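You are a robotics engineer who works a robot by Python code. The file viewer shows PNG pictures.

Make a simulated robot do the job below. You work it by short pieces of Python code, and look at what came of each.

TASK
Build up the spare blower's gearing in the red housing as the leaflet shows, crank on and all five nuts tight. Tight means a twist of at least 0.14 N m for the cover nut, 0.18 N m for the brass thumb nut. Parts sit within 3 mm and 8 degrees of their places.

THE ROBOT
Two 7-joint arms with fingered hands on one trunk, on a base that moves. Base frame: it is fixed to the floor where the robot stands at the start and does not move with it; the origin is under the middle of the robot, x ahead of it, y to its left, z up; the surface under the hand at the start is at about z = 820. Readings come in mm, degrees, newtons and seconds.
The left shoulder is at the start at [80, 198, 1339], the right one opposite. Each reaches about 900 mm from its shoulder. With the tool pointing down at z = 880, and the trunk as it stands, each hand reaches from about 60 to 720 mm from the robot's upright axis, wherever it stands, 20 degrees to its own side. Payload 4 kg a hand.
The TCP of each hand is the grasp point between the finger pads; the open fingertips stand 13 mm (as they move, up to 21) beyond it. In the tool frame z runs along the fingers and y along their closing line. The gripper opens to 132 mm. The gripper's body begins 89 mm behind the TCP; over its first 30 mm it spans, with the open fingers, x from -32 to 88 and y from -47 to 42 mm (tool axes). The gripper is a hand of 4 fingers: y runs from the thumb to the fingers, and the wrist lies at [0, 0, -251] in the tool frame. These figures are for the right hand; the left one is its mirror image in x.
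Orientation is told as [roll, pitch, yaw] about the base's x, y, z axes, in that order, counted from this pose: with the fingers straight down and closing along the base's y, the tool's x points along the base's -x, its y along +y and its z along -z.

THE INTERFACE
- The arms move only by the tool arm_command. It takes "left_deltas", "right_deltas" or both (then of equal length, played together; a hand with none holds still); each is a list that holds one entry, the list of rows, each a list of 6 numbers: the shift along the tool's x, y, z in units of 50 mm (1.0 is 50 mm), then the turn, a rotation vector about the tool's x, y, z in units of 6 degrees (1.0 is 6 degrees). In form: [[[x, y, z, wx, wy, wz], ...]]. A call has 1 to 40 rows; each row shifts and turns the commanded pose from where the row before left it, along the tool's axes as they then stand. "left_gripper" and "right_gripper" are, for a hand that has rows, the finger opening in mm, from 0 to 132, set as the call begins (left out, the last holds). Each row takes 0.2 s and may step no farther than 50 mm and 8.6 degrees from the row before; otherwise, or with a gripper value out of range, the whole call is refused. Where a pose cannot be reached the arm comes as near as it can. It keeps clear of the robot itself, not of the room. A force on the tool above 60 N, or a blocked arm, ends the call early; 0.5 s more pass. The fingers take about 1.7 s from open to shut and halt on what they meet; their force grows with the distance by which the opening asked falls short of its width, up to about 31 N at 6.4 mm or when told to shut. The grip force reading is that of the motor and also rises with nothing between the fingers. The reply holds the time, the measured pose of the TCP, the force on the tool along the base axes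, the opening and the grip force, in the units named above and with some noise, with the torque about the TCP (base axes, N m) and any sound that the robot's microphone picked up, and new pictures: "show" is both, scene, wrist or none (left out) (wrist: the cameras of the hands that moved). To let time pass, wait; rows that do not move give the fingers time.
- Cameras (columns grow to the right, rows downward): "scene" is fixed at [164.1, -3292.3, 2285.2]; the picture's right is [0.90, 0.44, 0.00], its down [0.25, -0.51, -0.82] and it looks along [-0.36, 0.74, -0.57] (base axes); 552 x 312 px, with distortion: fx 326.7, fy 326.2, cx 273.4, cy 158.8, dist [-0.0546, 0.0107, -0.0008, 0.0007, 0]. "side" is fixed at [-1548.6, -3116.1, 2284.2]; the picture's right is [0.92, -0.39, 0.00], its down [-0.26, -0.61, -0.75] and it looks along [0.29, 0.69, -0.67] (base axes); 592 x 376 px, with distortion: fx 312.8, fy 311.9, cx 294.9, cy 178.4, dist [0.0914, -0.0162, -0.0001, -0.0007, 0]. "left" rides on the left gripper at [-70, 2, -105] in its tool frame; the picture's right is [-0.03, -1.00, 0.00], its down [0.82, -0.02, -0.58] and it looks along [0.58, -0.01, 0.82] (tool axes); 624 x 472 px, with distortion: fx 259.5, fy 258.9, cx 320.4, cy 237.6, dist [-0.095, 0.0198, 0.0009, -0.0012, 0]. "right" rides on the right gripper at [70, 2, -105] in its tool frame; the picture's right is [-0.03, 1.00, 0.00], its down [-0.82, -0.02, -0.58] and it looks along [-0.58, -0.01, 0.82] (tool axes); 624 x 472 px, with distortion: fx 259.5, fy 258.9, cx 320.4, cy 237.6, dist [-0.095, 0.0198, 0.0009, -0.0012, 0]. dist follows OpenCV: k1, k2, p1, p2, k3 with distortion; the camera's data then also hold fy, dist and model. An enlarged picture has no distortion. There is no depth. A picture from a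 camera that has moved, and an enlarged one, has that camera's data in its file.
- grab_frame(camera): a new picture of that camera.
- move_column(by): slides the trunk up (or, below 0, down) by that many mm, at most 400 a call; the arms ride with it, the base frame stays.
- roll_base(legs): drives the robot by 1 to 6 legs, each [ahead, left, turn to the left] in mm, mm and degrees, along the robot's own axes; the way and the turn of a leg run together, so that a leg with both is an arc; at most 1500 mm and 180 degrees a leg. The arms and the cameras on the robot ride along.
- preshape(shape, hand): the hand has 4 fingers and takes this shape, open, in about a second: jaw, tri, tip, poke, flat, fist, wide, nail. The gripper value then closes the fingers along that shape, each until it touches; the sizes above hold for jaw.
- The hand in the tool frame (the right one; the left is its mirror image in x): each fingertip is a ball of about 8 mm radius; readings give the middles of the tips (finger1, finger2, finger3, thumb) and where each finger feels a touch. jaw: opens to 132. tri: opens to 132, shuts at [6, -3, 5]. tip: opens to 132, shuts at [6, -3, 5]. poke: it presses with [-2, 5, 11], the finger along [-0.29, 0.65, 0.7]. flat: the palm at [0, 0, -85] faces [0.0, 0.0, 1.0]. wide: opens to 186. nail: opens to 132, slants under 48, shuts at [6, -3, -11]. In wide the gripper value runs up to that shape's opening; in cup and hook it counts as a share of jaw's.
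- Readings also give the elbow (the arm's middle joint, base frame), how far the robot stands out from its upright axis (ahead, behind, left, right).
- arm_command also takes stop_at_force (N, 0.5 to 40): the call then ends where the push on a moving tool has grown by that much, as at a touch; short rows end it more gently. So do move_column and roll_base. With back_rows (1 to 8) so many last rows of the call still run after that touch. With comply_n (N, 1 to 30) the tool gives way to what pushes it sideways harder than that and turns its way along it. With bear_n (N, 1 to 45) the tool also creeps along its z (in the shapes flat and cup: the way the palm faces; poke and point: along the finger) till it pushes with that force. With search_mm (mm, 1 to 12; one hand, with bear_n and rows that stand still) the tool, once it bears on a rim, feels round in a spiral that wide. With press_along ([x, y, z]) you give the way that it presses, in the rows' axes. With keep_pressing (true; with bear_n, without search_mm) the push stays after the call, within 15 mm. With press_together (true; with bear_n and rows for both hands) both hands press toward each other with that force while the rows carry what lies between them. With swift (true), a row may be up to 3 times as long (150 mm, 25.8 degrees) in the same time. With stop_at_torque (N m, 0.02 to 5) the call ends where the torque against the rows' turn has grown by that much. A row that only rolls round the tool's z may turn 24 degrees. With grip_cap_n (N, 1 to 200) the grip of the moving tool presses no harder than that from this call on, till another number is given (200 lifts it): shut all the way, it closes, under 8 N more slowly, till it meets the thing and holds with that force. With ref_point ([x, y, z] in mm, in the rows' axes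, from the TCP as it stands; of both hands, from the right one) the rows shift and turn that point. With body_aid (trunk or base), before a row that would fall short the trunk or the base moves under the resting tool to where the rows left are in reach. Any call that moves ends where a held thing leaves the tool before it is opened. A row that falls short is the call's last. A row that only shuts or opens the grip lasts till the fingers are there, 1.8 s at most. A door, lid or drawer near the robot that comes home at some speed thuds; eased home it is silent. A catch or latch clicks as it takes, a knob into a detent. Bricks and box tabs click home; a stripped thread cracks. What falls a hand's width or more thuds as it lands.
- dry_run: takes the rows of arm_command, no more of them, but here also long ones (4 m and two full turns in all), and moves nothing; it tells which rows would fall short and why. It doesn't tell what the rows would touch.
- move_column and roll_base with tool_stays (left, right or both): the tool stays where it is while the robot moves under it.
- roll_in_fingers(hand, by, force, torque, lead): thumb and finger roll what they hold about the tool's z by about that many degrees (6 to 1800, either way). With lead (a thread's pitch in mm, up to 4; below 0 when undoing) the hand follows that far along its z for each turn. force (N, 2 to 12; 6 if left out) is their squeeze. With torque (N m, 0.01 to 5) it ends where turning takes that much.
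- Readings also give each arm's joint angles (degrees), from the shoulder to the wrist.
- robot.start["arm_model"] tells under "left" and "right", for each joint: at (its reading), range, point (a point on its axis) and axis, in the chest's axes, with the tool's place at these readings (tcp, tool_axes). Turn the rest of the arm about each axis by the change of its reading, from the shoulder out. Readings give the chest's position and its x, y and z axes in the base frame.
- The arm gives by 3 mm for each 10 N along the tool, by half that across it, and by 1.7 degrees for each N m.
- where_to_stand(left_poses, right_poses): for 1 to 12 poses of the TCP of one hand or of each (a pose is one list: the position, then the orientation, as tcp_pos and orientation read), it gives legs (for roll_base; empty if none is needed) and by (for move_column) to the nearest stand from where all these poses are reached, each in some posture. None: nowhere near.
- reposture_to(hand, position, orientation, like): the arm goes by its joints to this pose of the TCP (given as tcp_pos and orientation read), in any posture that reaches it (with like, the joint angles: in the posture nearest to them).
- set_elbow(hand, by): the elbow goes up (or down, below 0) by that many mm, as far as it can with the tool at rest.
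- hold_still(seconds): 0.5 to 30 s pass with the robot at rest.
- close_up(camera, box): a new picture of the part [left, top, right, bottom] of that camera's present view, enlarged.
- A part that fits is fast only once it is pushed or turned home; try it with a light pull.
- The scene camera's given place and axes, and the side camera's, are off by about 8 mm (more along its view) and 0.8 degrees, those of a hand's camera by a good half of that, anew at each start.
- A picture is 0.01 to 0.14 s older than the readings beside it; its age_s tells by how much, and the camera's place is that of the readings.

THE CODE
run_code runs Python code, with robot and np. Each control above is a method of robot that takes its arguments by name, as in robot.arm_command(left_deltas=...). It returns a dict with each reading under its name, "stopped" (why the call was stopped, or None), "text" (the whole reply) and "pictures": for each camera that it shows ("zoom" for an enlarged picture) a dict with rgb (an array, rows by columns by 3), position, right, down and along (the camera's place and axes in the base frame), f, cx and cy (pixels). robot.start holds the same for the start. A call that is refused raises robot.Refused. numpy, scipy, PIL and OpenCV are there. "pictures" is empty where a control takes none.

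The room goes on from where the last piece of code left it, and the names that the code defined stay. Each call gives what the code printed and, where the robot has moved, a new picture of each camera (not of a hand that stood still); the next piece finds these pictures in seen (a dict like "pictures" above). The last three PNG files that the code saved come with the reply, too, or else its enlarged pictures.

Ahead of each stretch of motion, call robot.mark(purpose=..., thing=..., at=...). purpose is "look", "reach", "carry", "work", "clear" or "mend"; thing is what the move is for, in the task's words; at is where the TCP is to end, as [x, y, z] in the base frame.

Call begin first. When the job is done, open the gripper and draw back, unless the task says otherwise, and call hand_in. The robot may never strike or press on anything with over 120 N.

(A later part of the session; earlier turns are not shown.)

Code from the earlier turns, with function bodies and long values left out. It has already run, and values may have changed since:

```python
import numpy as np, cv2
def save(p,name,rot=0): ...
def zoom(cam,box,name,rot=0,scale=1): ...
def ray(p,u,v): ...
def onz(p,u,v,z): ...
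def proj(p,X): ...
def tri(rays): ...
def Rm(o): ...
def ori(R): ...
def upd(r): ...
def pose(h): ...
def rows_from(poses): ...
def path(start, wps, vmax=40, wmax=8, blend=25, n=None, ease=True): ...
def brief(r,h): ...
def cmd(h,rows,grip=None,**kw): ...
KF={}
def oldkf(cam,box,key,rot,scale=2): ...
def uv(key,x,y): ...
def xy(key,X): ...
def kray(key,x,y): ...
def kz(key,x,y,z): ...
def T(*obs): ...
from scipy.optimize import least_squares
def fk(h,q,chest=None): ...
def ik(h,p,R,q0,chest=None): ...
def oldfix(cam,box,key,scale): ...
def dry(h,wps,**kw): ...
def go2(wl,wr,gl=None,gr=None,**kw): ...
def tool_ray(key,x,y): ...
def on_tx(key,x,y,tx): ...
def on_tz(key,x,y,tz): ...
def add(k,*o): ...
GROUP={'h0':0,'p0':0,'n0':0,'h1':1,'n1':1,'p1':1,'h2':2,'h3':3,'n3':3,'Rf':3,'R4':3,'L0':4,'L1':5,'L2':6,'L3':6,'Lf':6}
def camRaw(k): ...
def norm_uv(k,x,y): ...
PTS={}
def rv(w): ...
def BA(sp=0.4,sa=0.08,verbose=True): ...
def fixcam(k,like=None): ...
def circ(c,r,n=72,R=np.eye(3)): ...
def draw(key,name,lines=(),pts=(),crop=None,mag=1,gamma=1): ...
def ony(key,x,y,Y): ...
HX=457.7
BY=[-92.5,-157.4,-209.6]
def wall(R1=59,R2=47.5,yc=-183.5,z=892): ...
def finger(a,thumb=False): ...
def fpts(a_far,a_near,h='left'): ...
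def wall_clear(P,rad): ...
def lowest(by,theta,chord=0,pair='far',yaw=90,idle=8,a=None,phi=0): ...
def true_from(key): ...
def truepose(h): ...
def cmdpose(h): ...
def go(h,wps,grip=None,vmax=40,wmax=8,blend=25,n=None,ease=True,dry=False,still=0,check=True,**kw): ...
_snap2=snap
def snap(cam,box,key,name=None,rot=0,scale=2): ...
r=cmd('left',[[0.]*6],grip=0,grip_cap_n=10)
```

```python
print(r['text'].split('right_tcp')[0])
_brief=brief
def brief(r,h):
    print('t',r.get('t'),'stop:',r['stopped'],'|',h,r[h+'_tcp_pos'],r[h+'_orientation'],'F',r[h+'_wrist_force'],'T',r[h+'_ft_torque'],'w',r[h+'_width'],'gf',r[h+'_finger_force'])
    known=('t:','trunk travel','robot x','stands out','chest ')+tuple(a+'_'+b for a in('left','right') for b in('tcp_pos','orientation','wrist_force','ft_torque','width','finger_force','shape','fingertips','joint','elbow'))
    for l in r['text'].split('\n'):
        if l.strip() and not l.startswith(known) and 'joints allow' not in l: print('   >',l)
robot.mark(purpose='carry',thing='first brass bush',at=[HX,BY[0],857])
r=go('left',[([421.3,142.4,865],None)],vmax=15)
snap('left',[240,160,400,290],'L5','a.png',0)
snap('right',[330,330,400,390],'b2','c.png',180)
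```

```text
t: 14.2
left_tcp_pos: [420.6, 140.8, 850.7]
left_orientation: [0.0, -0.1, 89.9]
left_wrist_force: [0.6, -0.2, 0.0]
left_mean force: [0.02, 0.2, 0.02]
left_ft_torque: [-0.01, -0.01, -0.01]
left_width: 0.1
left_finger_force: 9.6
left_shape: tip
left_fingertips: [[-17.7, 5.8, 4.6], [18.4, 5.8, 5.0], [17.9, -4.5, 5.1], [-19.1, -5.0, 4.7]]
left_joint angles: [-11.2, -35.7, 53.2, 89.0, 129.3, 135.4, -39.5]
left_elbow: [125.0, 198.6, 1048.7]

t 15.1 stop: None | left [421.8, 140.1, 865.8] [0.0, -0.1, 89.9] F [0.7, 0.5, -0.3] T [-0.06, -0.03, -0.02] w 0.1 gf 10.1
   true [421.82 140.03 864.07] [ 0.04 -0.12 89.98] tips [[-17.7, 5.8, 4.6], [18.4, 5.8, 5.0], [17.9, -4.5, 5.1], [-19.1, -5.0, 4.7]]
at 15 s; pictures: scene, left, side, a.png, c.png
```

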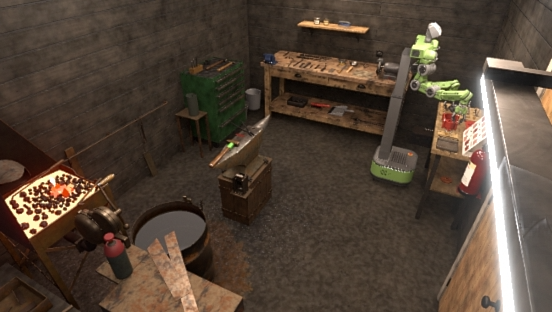

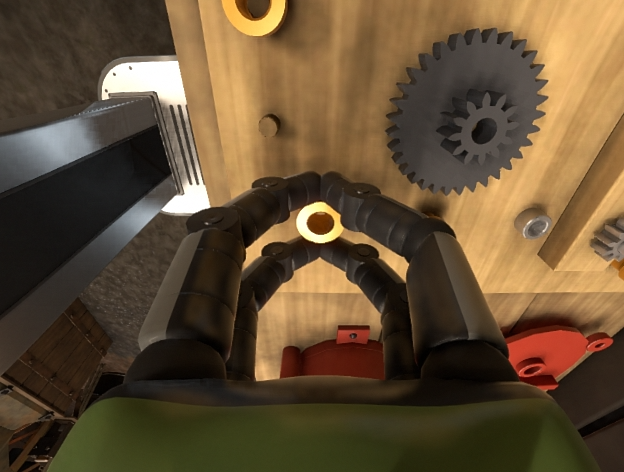

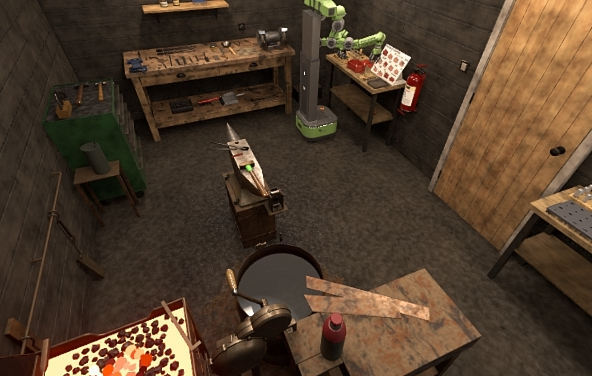

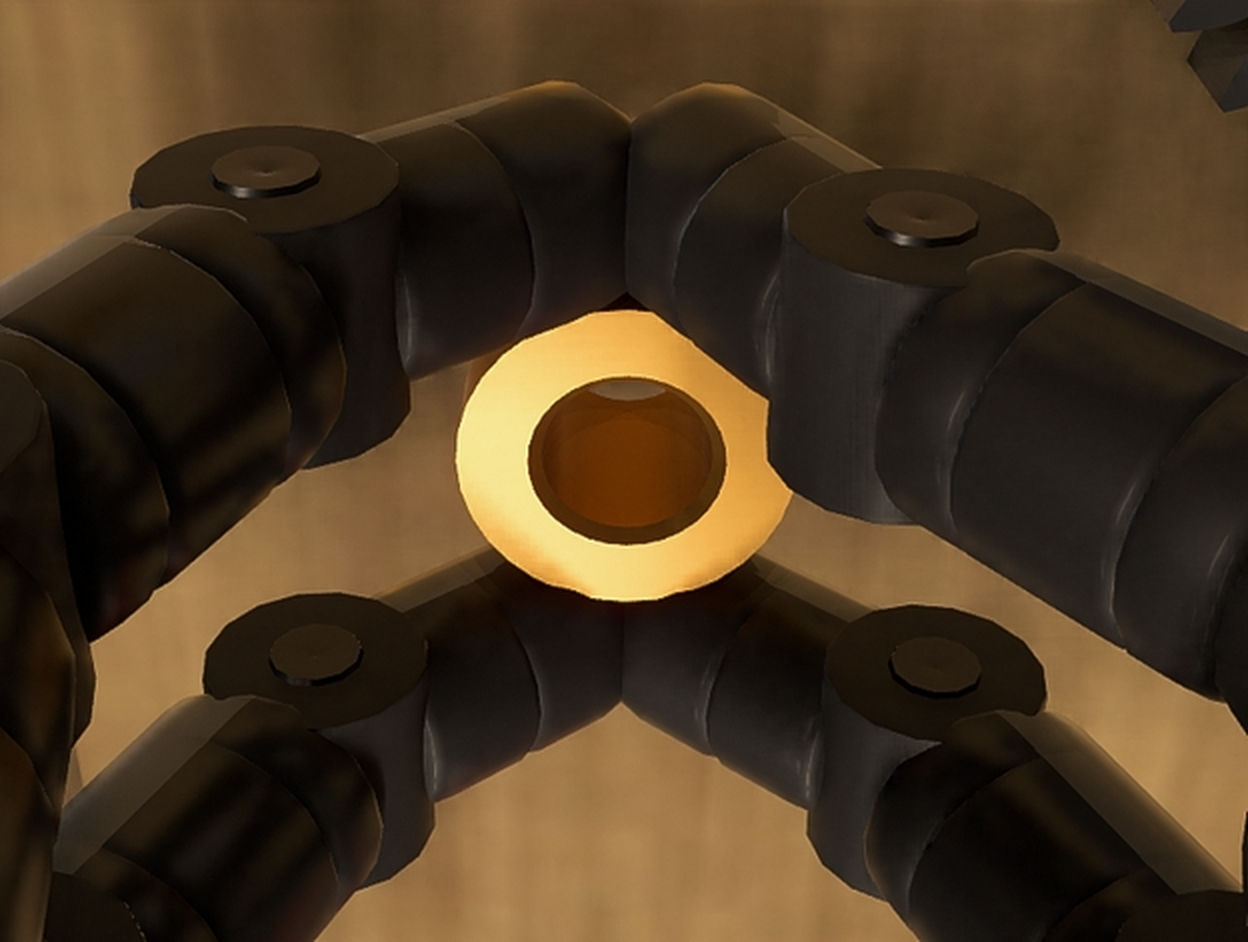

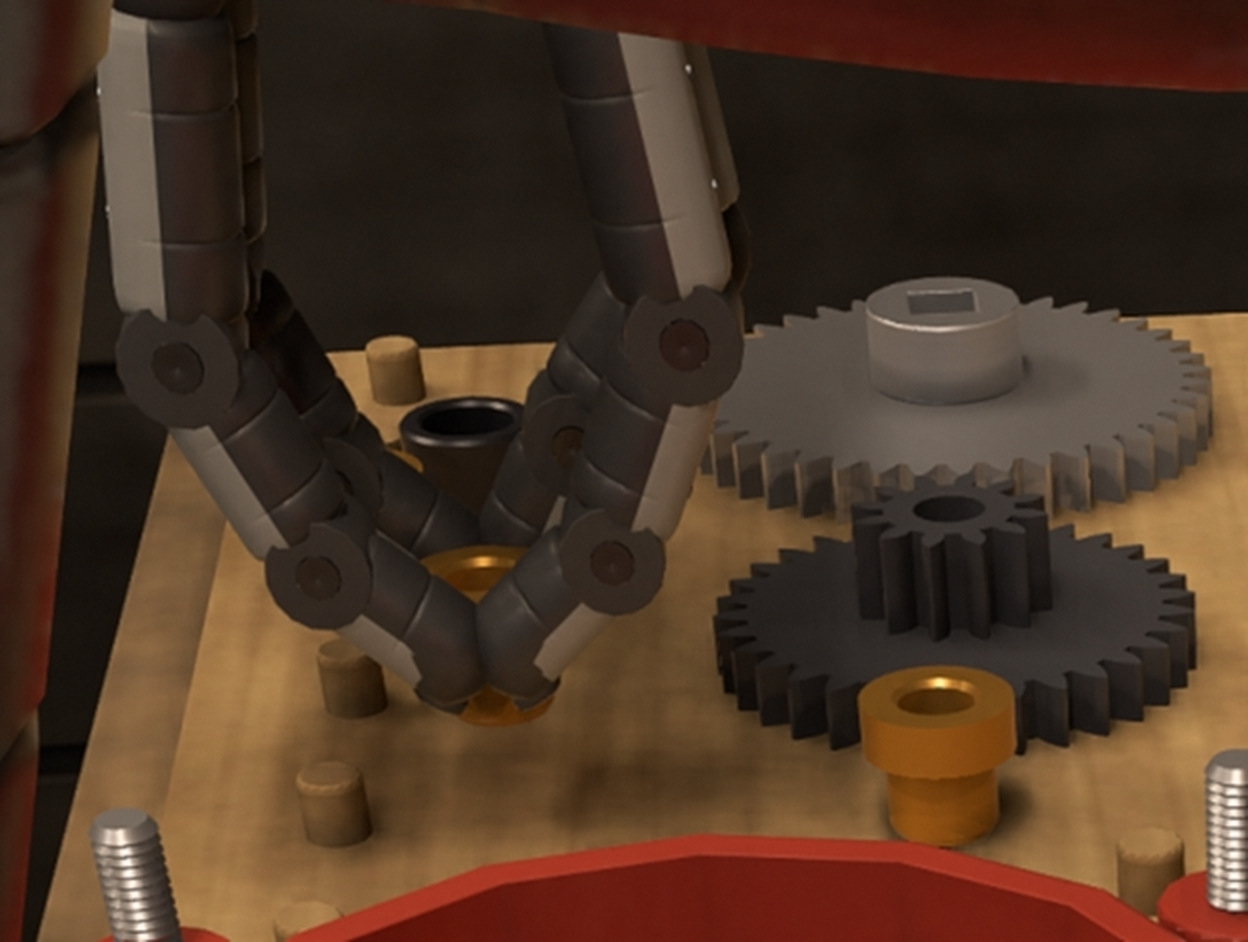

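```python
CMD={'left':[np.array([421.6,140.6,865.3]),Rm([0,0,89.95])],'right':[np.array([487.8,-397.,994.5]),Rm([-0.1,-10,84.9])]}
def resync(h):
    a=pose(h);b=truepose(h);CMD[h]=[a[0]*.7+b[0]*.3,a[1]]
def integrate(h,rows):
    p,R=CMD[h]
    for w in rows: p=p+R@np.array(w[:3])*50;R=R@rv(np.array(w[3:])*6)
    CMD[h]=[p,R]
def cmd(h,rows,grip=None,**kw):
    a={h+'_deltas':[rows]}
    if grip is not None: a[h+'_gripper']=float(grip)
    r=upd(robot.arm_command(**a,**kw)); brief(r,h)
    if r['stopped'] or 'out of reach' in r['text'] or any(k in kw for k in('bear_n','comply_n','ref_point')): resync(h);print('   resynced')
    else: integrate(h,rows)
    print('   cmd',CMD[h][0],ori(CMD[h][1]),'cam',truepose(h)[0],'tips',r[h+'_fingertips']);return r
def go(h,wps,grip=None,vmax=40,wmax=8,blend=25,n=None,ease=True,dry=False,still=0,check=True,**kw):
    rows=rows_from(path(CMD[h],wps,vmax,wmax,blend,n,ease))+[[0.]*6]*still
    if dry or check:
        r=robot.dry_run(**{h+'_deltas':[rows]})
        if dry: print(len(rows),'rows;',r['text'].split('\n')[0]); return r
        if 'would fall short' in r['text']:
            print(r['text']); raise RuntimeError('would fall short')
    return cmd(h,rows,grip,**kw)
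def by(h,d,**kw): return go(h,[(CMD[h][0]+np.array(d,float),None)],**kw)
r=go('left',[([428,115,925],[0,0,90]),([HX,-88,925],None),([HX,BY[0],880],None)],blend=20)
snap('left',[230,160,410,390],'L6','a.png',0)
snap('right',[310,255,414,335],'b3','c.png',180)
```

```text
t 17.5 stop: None | left [458.7, -95.7, 880.6] [0.0, 0.1, 90.3] F [-0.1, -0.1, 0.0] T [0.01, -0.02, 0.0] w 0.1 gf 10.1
   cmd [457.7 -92.5 880. ] [ 0.  0. 90.] cam [458.72 -94.77 880.28] tips [[-17.7, 5.8, 4.6], [18.4, 5.8, 5.0], [17.9, -4.5, 5.1], [-19.1, -5.0, 4.7]]
at 18 s; pictures: scene, left, side, a.png, c.png
```

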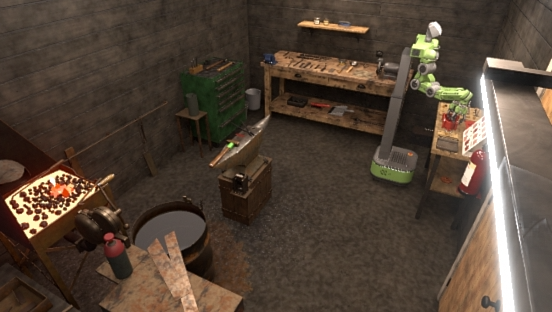

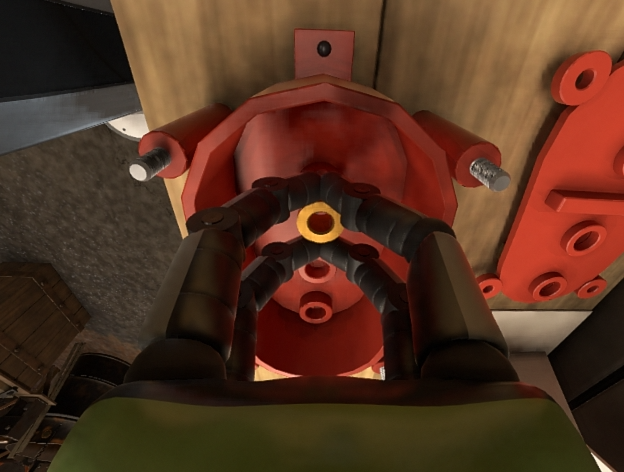

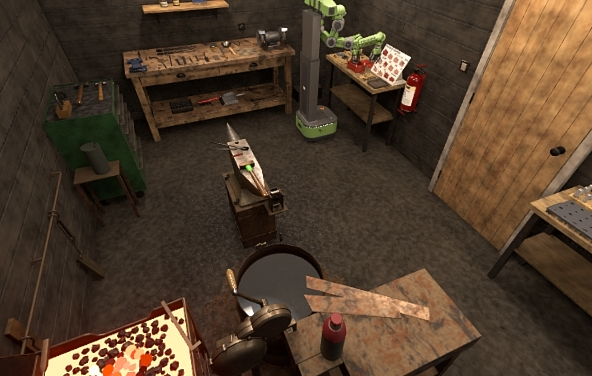

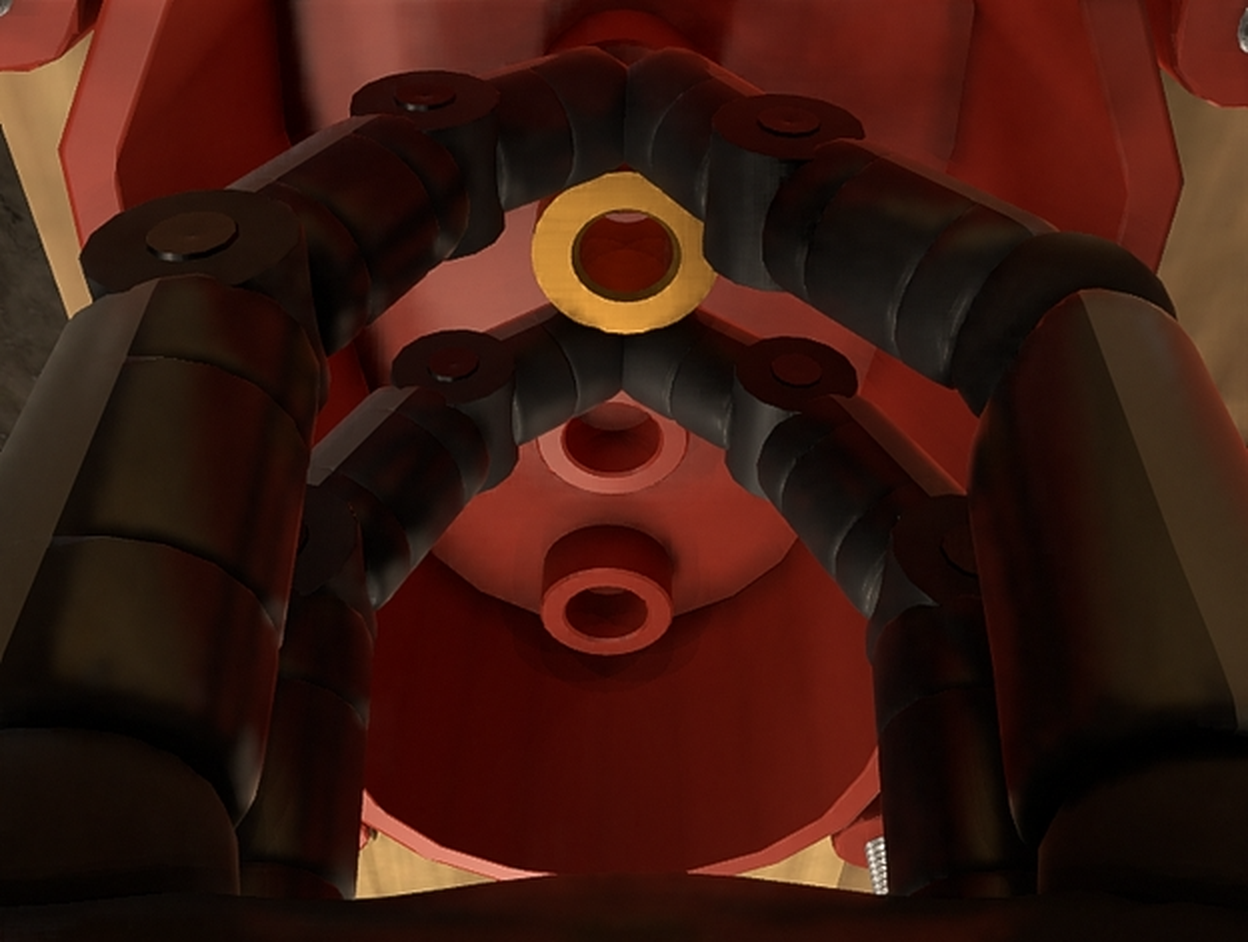

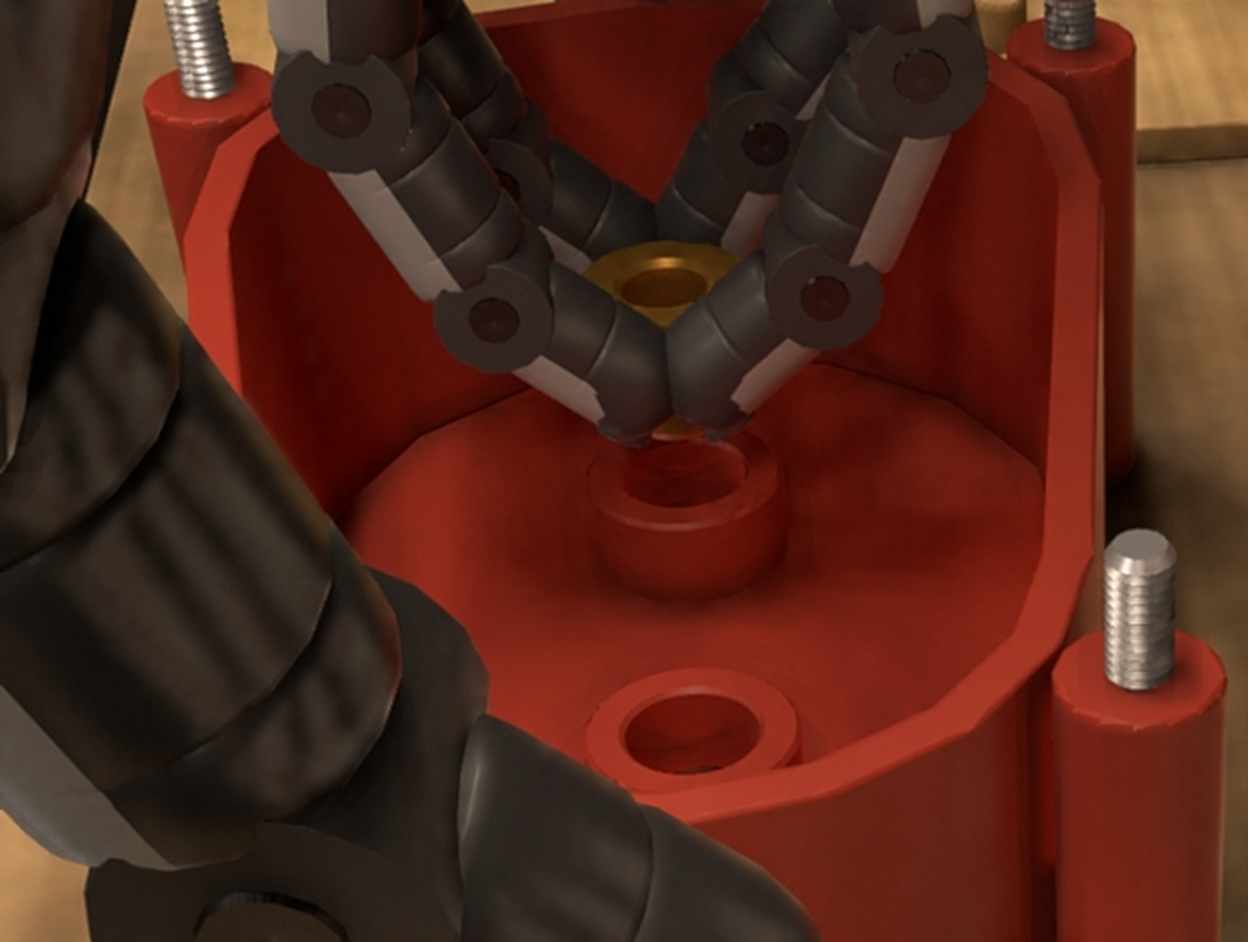

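```python
from scipy.ndimage import map_coordinates,gaussian_filter
def edge_pts(key,L,search=5,thr=3):
    p=KF[key]
    if 'sm' not in p: p['sm']=np.stack([gaussian_filter(p['rgb'][...,c].astype(float),0.8) for c in range(3)],-1)
    q=proj(p,L);t=np.gradient(q,axis=0);t/=np.linalg.norm(t,axis=1)[:,None]+1e-9;n=np.c_[t[:,1],-t[:,0]]
    s=np.arange(-search,search+.01,.25);U=q[:,None,:]+n[:,None,:]*s[None,:,None]
    I=np.stack([map_coordinates(p['sm'][...,c],[U[...,1],U[...,0]],order=1,mode='nearest') for c in range(3)],-1)
    g=np.linalg.norm(np.gradient(np.sqrt(I+4)*16,axis=1),axis=2)*4
    j=g.argmax(1);H,Wd=p['rgb'].shape[:2]
    ok=(j>0)&(j<len(s)-1)&(g.max(1)>thr)&(q[:,0]>2)&(q[:,0]<Wd-3)&(q[:,1]>2)&(q[:,1]<H-3)
    return U[np.arange(len(q)),j],n,ok
def fit_edges(model,x0,prior=None,searches=(6,3,2),verbose=True):
    # model(x) -> list of (key, 3D polyline)
    x=np.array(x0,float)
    for se in searches:
        M=[(k,)+edge_pts(k,L,se) for k,L in model(x)]
        def f(z):
            r=[((proj(KF[k],L)-m[1])*m[2]).sum(1)[m[3]] for (k,L),m in zip(model(z),M)]
            if prior is not None: r.append((z-np.array(x0))/np.array(prior))
            return np.concatenate(r)
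        s=least_squares(f,x,loss='cauchy',f_scale=.5);x=s.x
    if verbose: print('   fit',x,'inliers',int((np.abs(s.fun)<.7).sum()),'/',len(s.fun))
    return x
def samepose(keys,d,w=(0,0,0)):
    for k in keys:
        p=KF[k];R=rv(w)@np.array([p[a] for a in('right','down','along')]).T
        p['position']=np.array(p['position'])+d;p['right'],p['down'],p['along']=R.T;p['tcp']=true_from(k)
STUD={k:PTS['stud'+k].copy() for k in('NL','NR','FL','FR')}
snap('left',[110,110,230,200],'La','a.png',0);snap('left',[420,110,540,200],'Lb','b.png',0);snap('left',[264,20,384,110],'Lc',None,0);snap('left',[264,250,368,330],'Ld',None,0)
draw('La','a.png',[circ(STUD['NL'],3.2),circ(STUD['NL']-[0,0,17],10)]);draw('Lb','b.png',[circ(STUD['FL'],3.2),circ(STUD['FL']-[0,0,17],10)]);draw('Ld','c.png',[circ([HX,y,845.7],r) for y in BY[1:] for r in(9.3,14.5)])
```

```text
at 18 s; pictures: a.png, b.png, c.png
```

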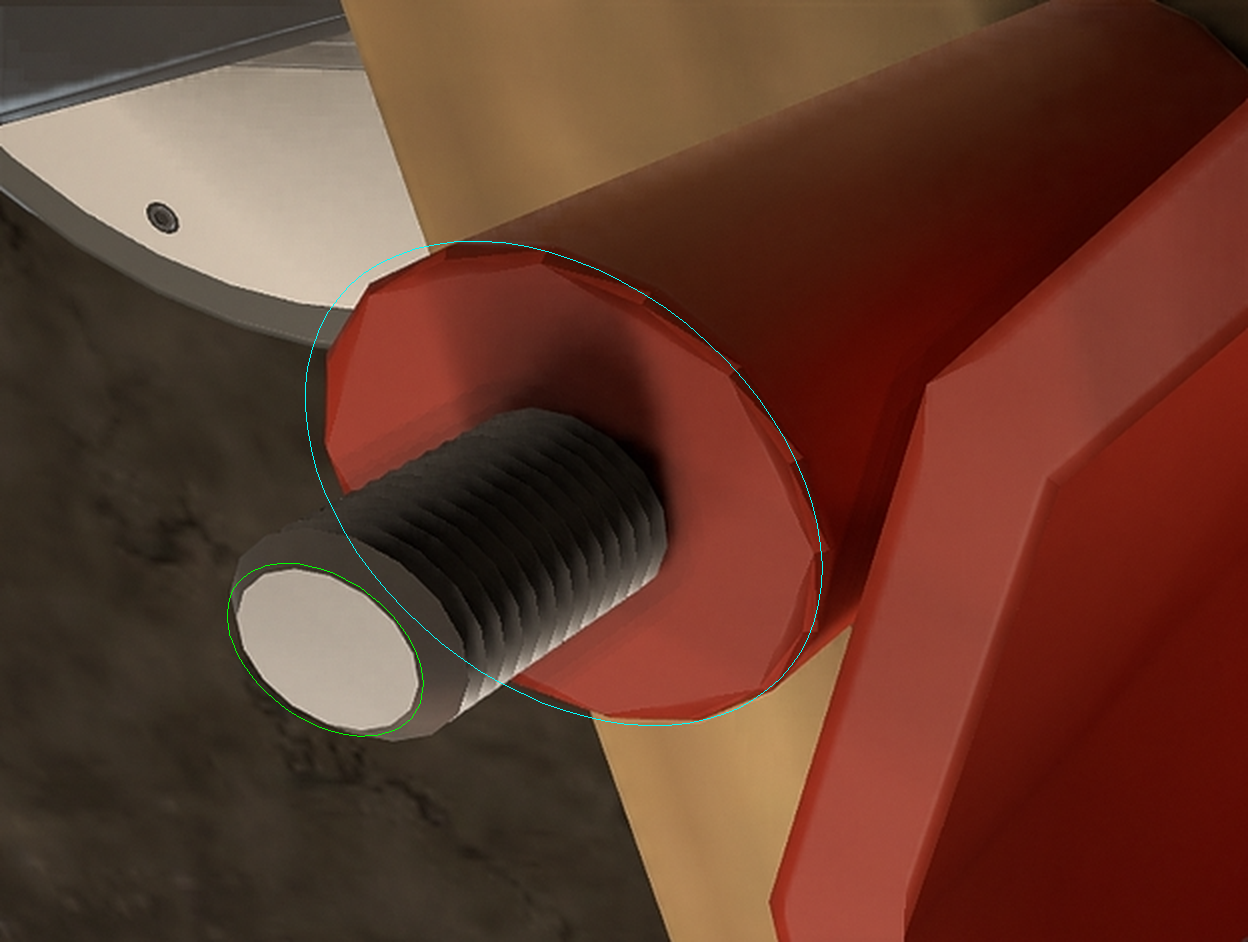

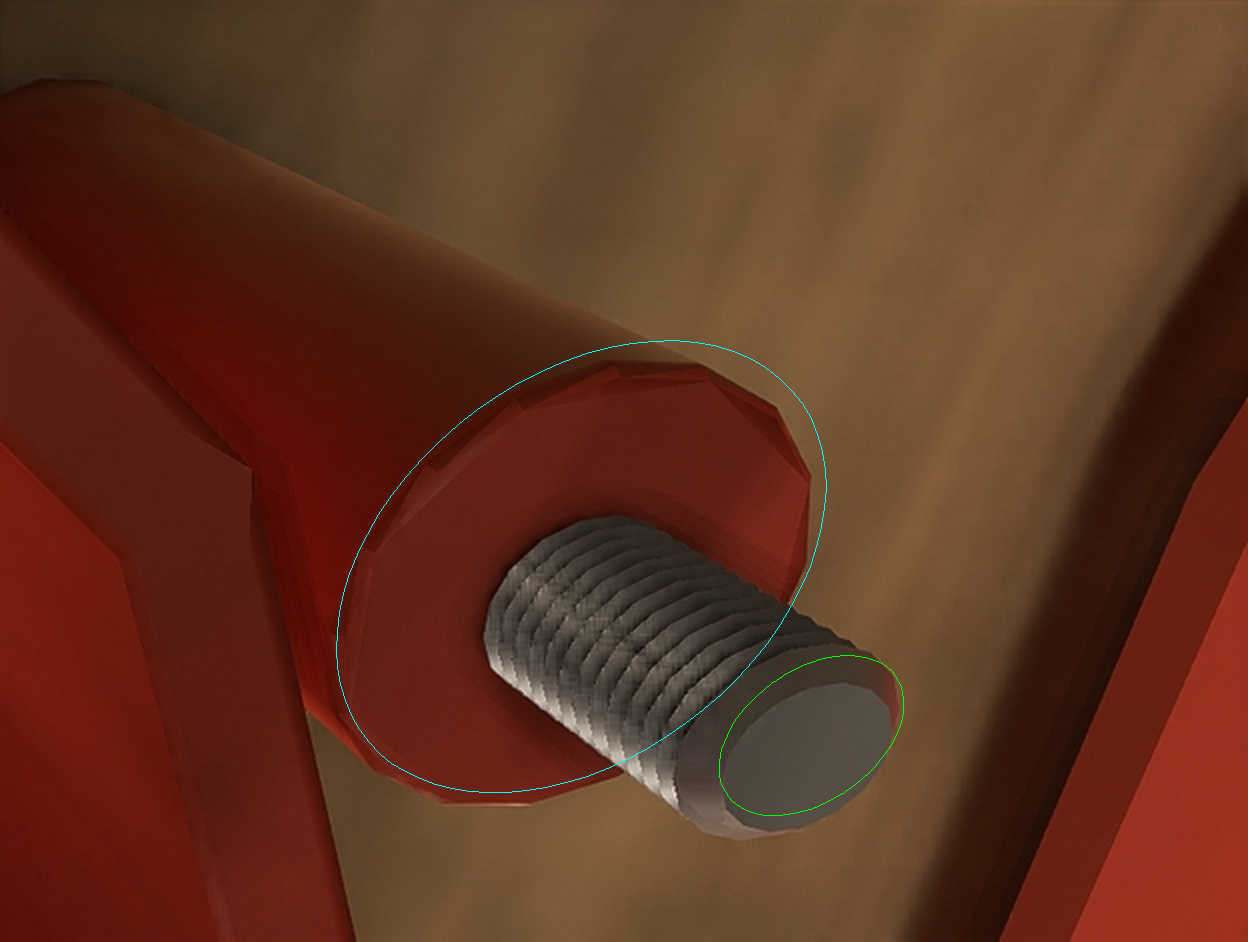

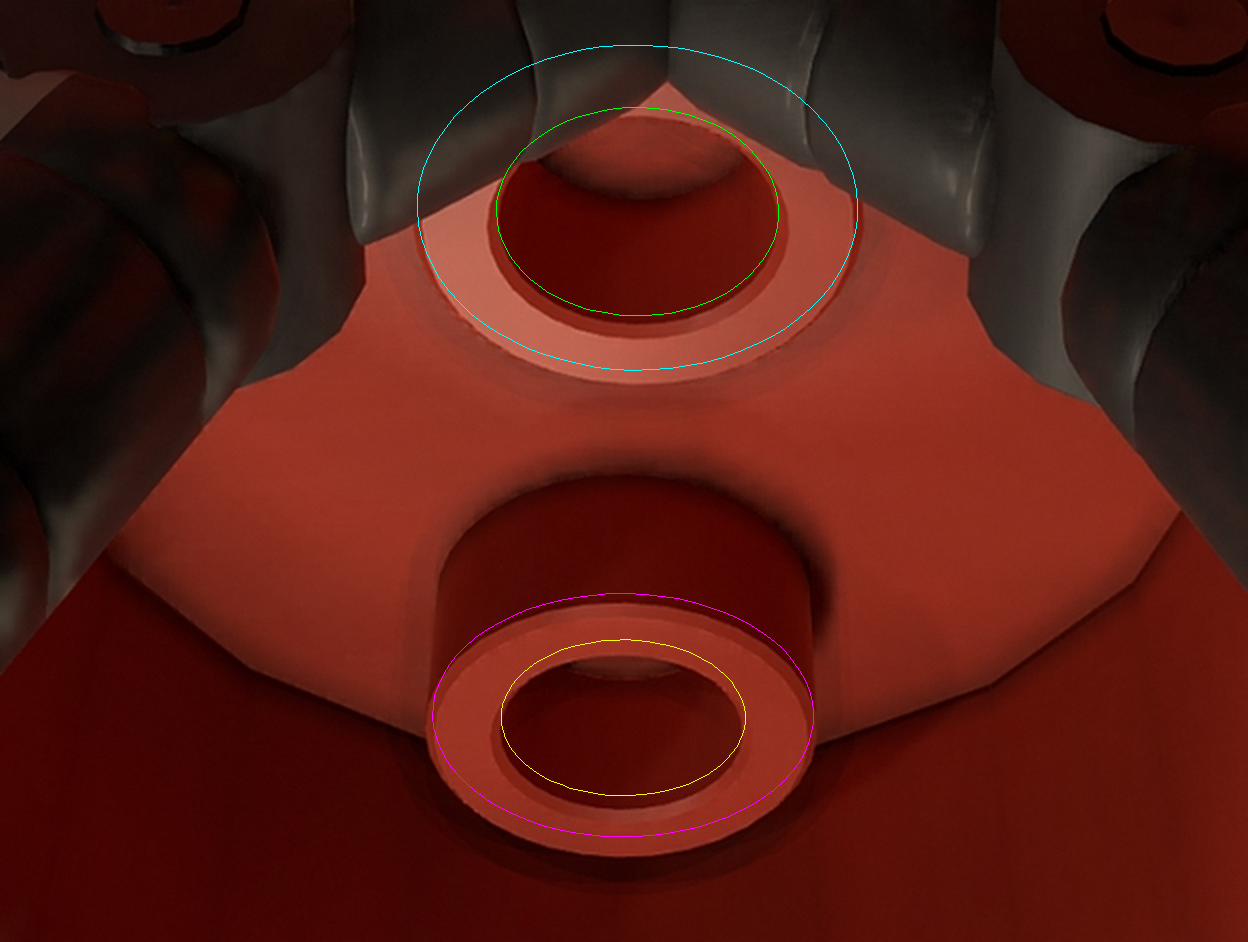

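```python
for k in('La','Lb','Ld','L6'): GROUP[k]=7
GROUP['b3']=3
add('studNL',('La',328,650));add('studFL',('Lb',808,756));add('boss2',('Ld',638,226));add('boss3',('Ld',620,734))
add('held1',('L6',627,254),('b3',666,284));add('boss1',('b3',684,476));add('boss2',('b3',693,733));add('studFR',('b3',1140,546))
BA(sp=0.8,sa=0.1)
KF['L6']['tcp']=true_from('L6');print(KF['L6']['tcp'][0],ori(KF['L6']['tcp'][1]))
p,R=KF['L6']['tcp'];print('in tool',R.T@(PTS['held1']-p))
```

```text
cal {'left': array([-0.58, -0.16, -6.03, -0.67,  0.16,  0.24]), 'right': array([ 0.32, -0.84, -6.02,  0.12, -0.21,  0.17])} shift [ 1.12 -0.65 -0.03]
[[-0.03 -0.13  0.1   0.01  0.01  0.04]
 [ 0.51  0.2   0.53 -0.   -0.07 -0.05]
 [ 1.12  0.33 -0.33  0.09 -0.02 -0.2 ]
 [-0.22 -0.23 -0.4  -0.04  0.    0.02]
 [-0.26 -0.17 -0.32 -0.01  0.02 -0.02]
 [ 1.3   0.24  1.25 -0.04 -0.    0.11]
 [-0.18  0.09  0.18 -0.01 -0.01 -0.01]
 [ 0.09  0.2  -0.12  0.02  0.    0.02]]
rms px 0.7471388200847284
tips [ 0.02  0.48 -0.17 -0.8  -0.66  0.15  0.79  0.19 -0.88  0.22  1.   -0.02 -1.08 -0.86  0.34  0.12]
boss1 [457.96 -92.8  845.25]
boss2 [ 458.01 -157.88  845.63]
studNL [394.18 -55.73 908.83]
studNR [ 404.34 -216.12  909.39]
studFR [ 511.74 -216.17  909.51]
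cov1 [662.75 -57.8  846.91]
cov2 [ 664.3  -123.15  846.07]
cov3 [ 665.95 -175.6   845.67]
earNR [ 607.96 -181.93  842.41]
earFR [ 718.85 -181.88  840.21]
earFL [727.1  -21.92 841.42]
thumb [ 440.04 -357.77  841.64]
nut1 [ 379.13 -330.28  834.37]
peg1 [ 390.67 -321.75  839.51]
nbNR [ 369.23 -383.21  827.96]
nbNL [ 368.74 -300.19  827.25]
cgear [498.15 186.51 853.34]
bushA [409.69  99.06 848.08]
bushB [421.47 141.03 847.84]
bushC [394.07 232.48 847.  ]
pegA [393.03  76.93 836.67]
pegB [393.21 128.88 835.88]
pegC [393.41 180.67 835.97]
pegD [457.83  86.42 836.12]
shaft2 [617.33 196.49 912.05]
bushD [678.49 302.47 860.94]
pbNR [363.25  45.83 826.92]
boss3 [ 457.85 -210.03  845.98]
studFL [521.81 -55.93 909.16]
screwR [ 458.12 -249.11  826.93]
earNL [598.08 -21.17 841.84]
nut2 [ 432.62 -321.86  841.89]
nut3 [ 474.12 -321.58  842.04]
nut4 [ 482.78 -355.96  834.44]
peg4 [ 515.7  -321.67  839.81]
nbFL [ 537.01 -300.82  828.29]
nbFR [ 537.17 -383.32  828.15]
pegE [522.98  86.55 837.31]
steel [569.94 123.92 839.39]
screwL [457.79 -16.96 827.2 ]
black [410.98 280.55 835.5 ]
peg5 [393.19 337.52 832.41]
held1 [458.69 -94.64 877.96]
[458.88 -94.72 879.96] [ 0.06 -0.1  90.53]
in tool [-0.08  0.18  2.01]
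at 18 s; pictures: none, as the robot has not moved
```

```python
HX=457.9;BY=[-92.8,-157.9,-210.0];STUD={k:PTS['stud'+k].copy() for k in('NL','NR','FL','FR')}
c=CMD['left'][0]
r=go('left',[(c+[-.8,1.8,-8],None),(c+[-.8,1.8,-26],None)],vmax=5,blend=2,stop_at_force=6)
snap('left',[240,160,400,290],'L7','a.png',0)
snap('right',[310,255,414,335],'b3x','c.png',180)
```

```text
t 19.5 stop: stopped in row 7 (left hand): the force on the tool changed by as much as was asked; the commanded pose now lies on the row's line, as far along as the tool got | left [459.1, -91.8, 860.5] [0.0, 0.3, 90.3] F [-0.5, -1.1, 0.4] T [-0.04, -0.01, -0.01] w 0.1 gf 9.4
   > stopped in row 7 (left hand): the force on the tool changed by as much as was asked; the commanded pose now lies on the row's line, as far along as the tool got
   resynced
   cmd [459.2  -91.14 860.68] [ 0.   0.3 90.3] cam [459.43 -89.62 861.09] tips [[-17.7, 5.8, 4.6], [18.4, 5.8, 5.0], [17.9, -4.5, 5.1], [-19.1, -5.0, 4.7]]
at 19 s; pictures: scene, left, side, a.png, c.png
```

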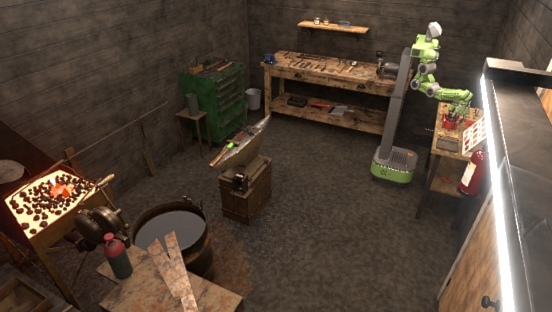

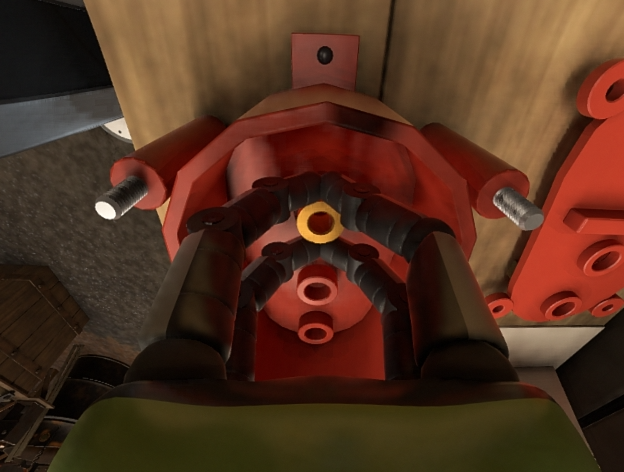

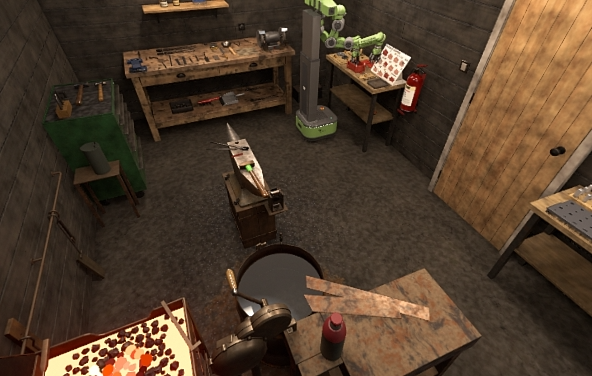

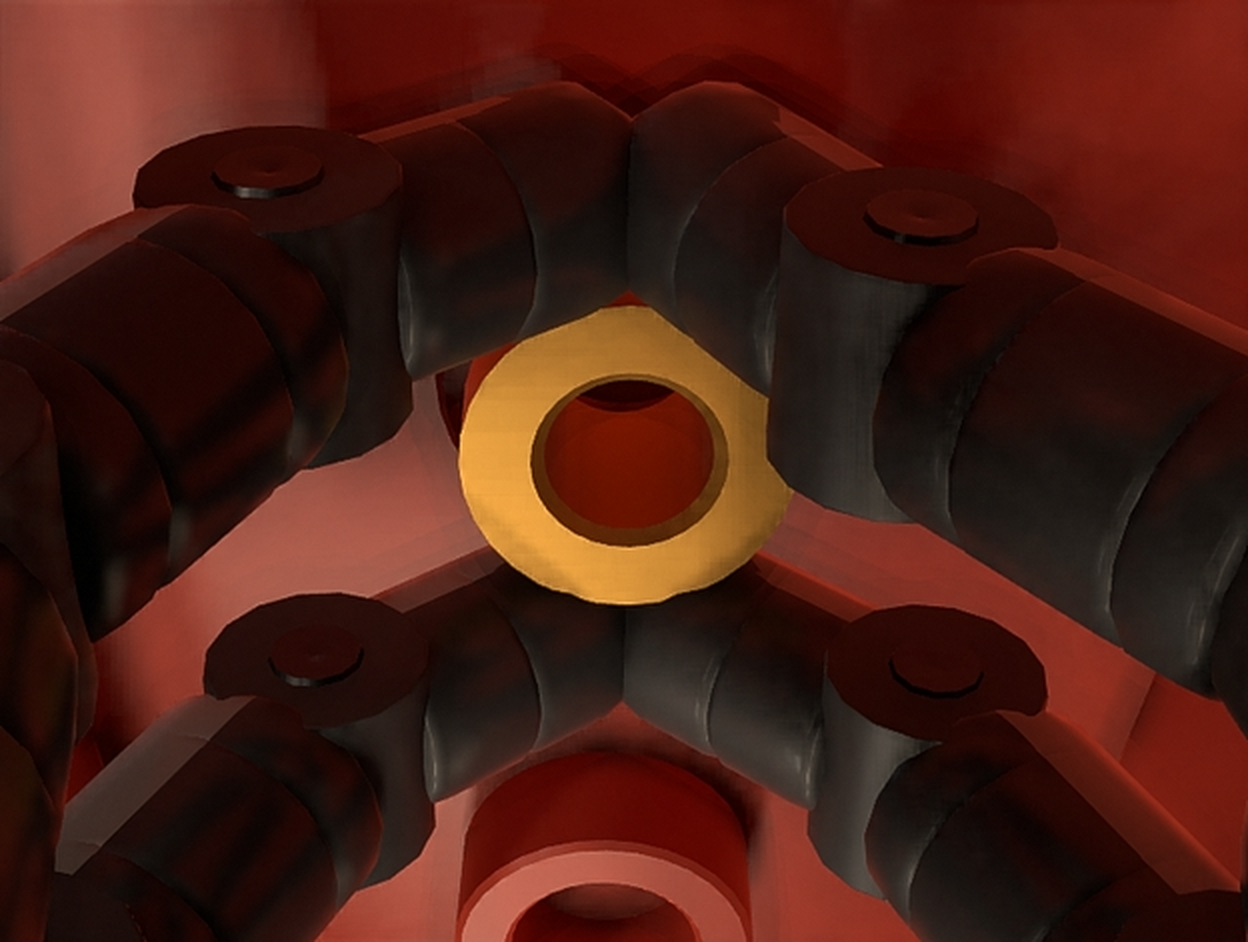

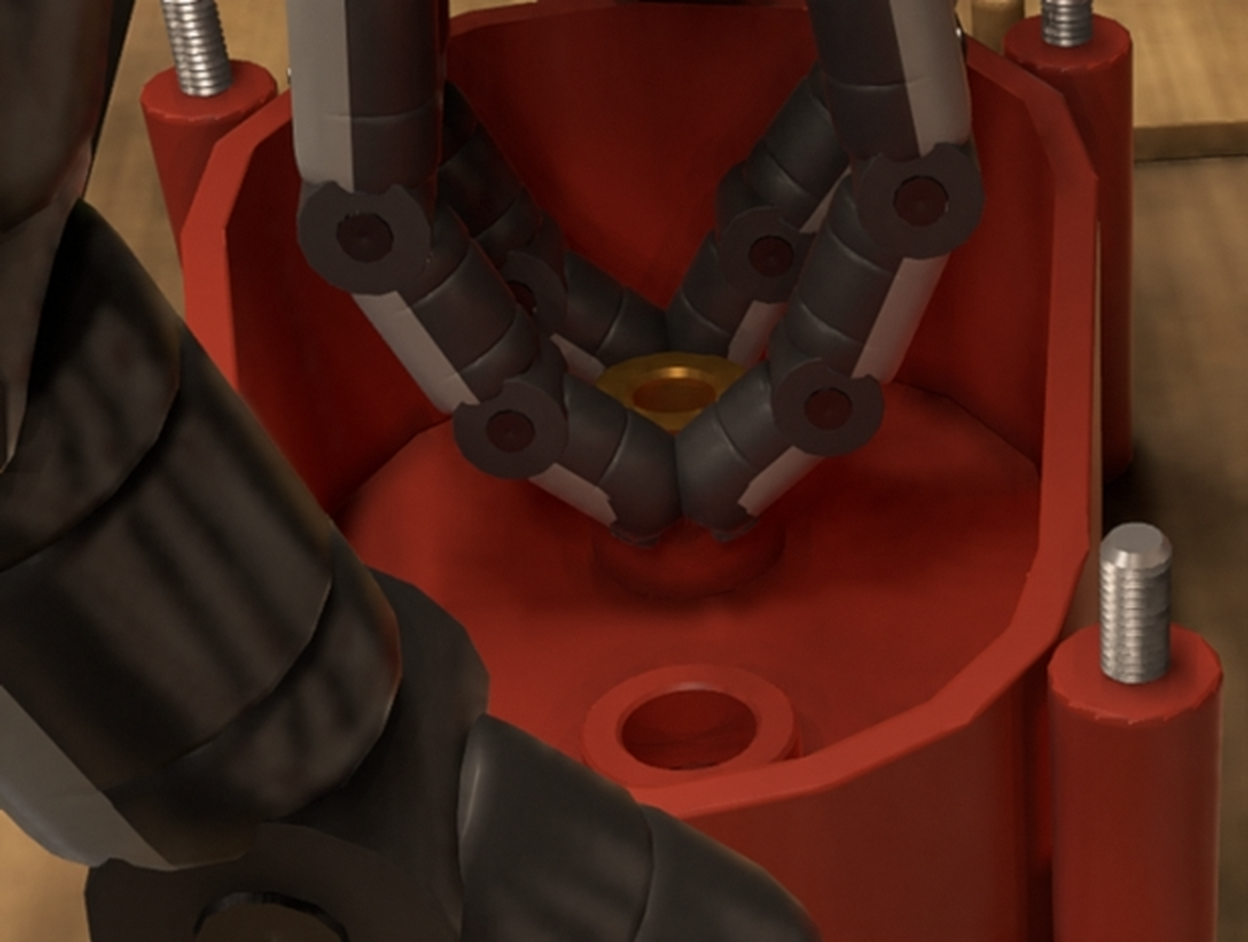

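```python
r=cmd('left',[[0.]*6]*2,grip=12)
snap('left',[240,160,400,290],'L7','a.png',0)
snap('right',[310,255,414,335],'b3x','c.png',180)
```

```text
t 20.6 stop: None | left [458.6, -89.6, 860.2] [-0.2, 0.2, 90.4] F [-0.1, 0.0, 0.1] T [0.05, 0.02, 0.01] w 12.2 gf 0.0
   > left_mean force: [-0.2, -1.29, 0.29]
   > right_mean force: [0.13, 0.23, -0.18]
   cmd [459.2  -91.14 860.68] [ 0.   0.3 90.3] cam [460.17 -90.26 859.41] tips [[-18.6, 14.5, 4.3], [16.8, 13.8, 4.6], [17.9, -14.2, 4.6], [-20.0, -13.9, 4.8]]
at 21 s; pictures: scene, left, side, a.png, c.png
```

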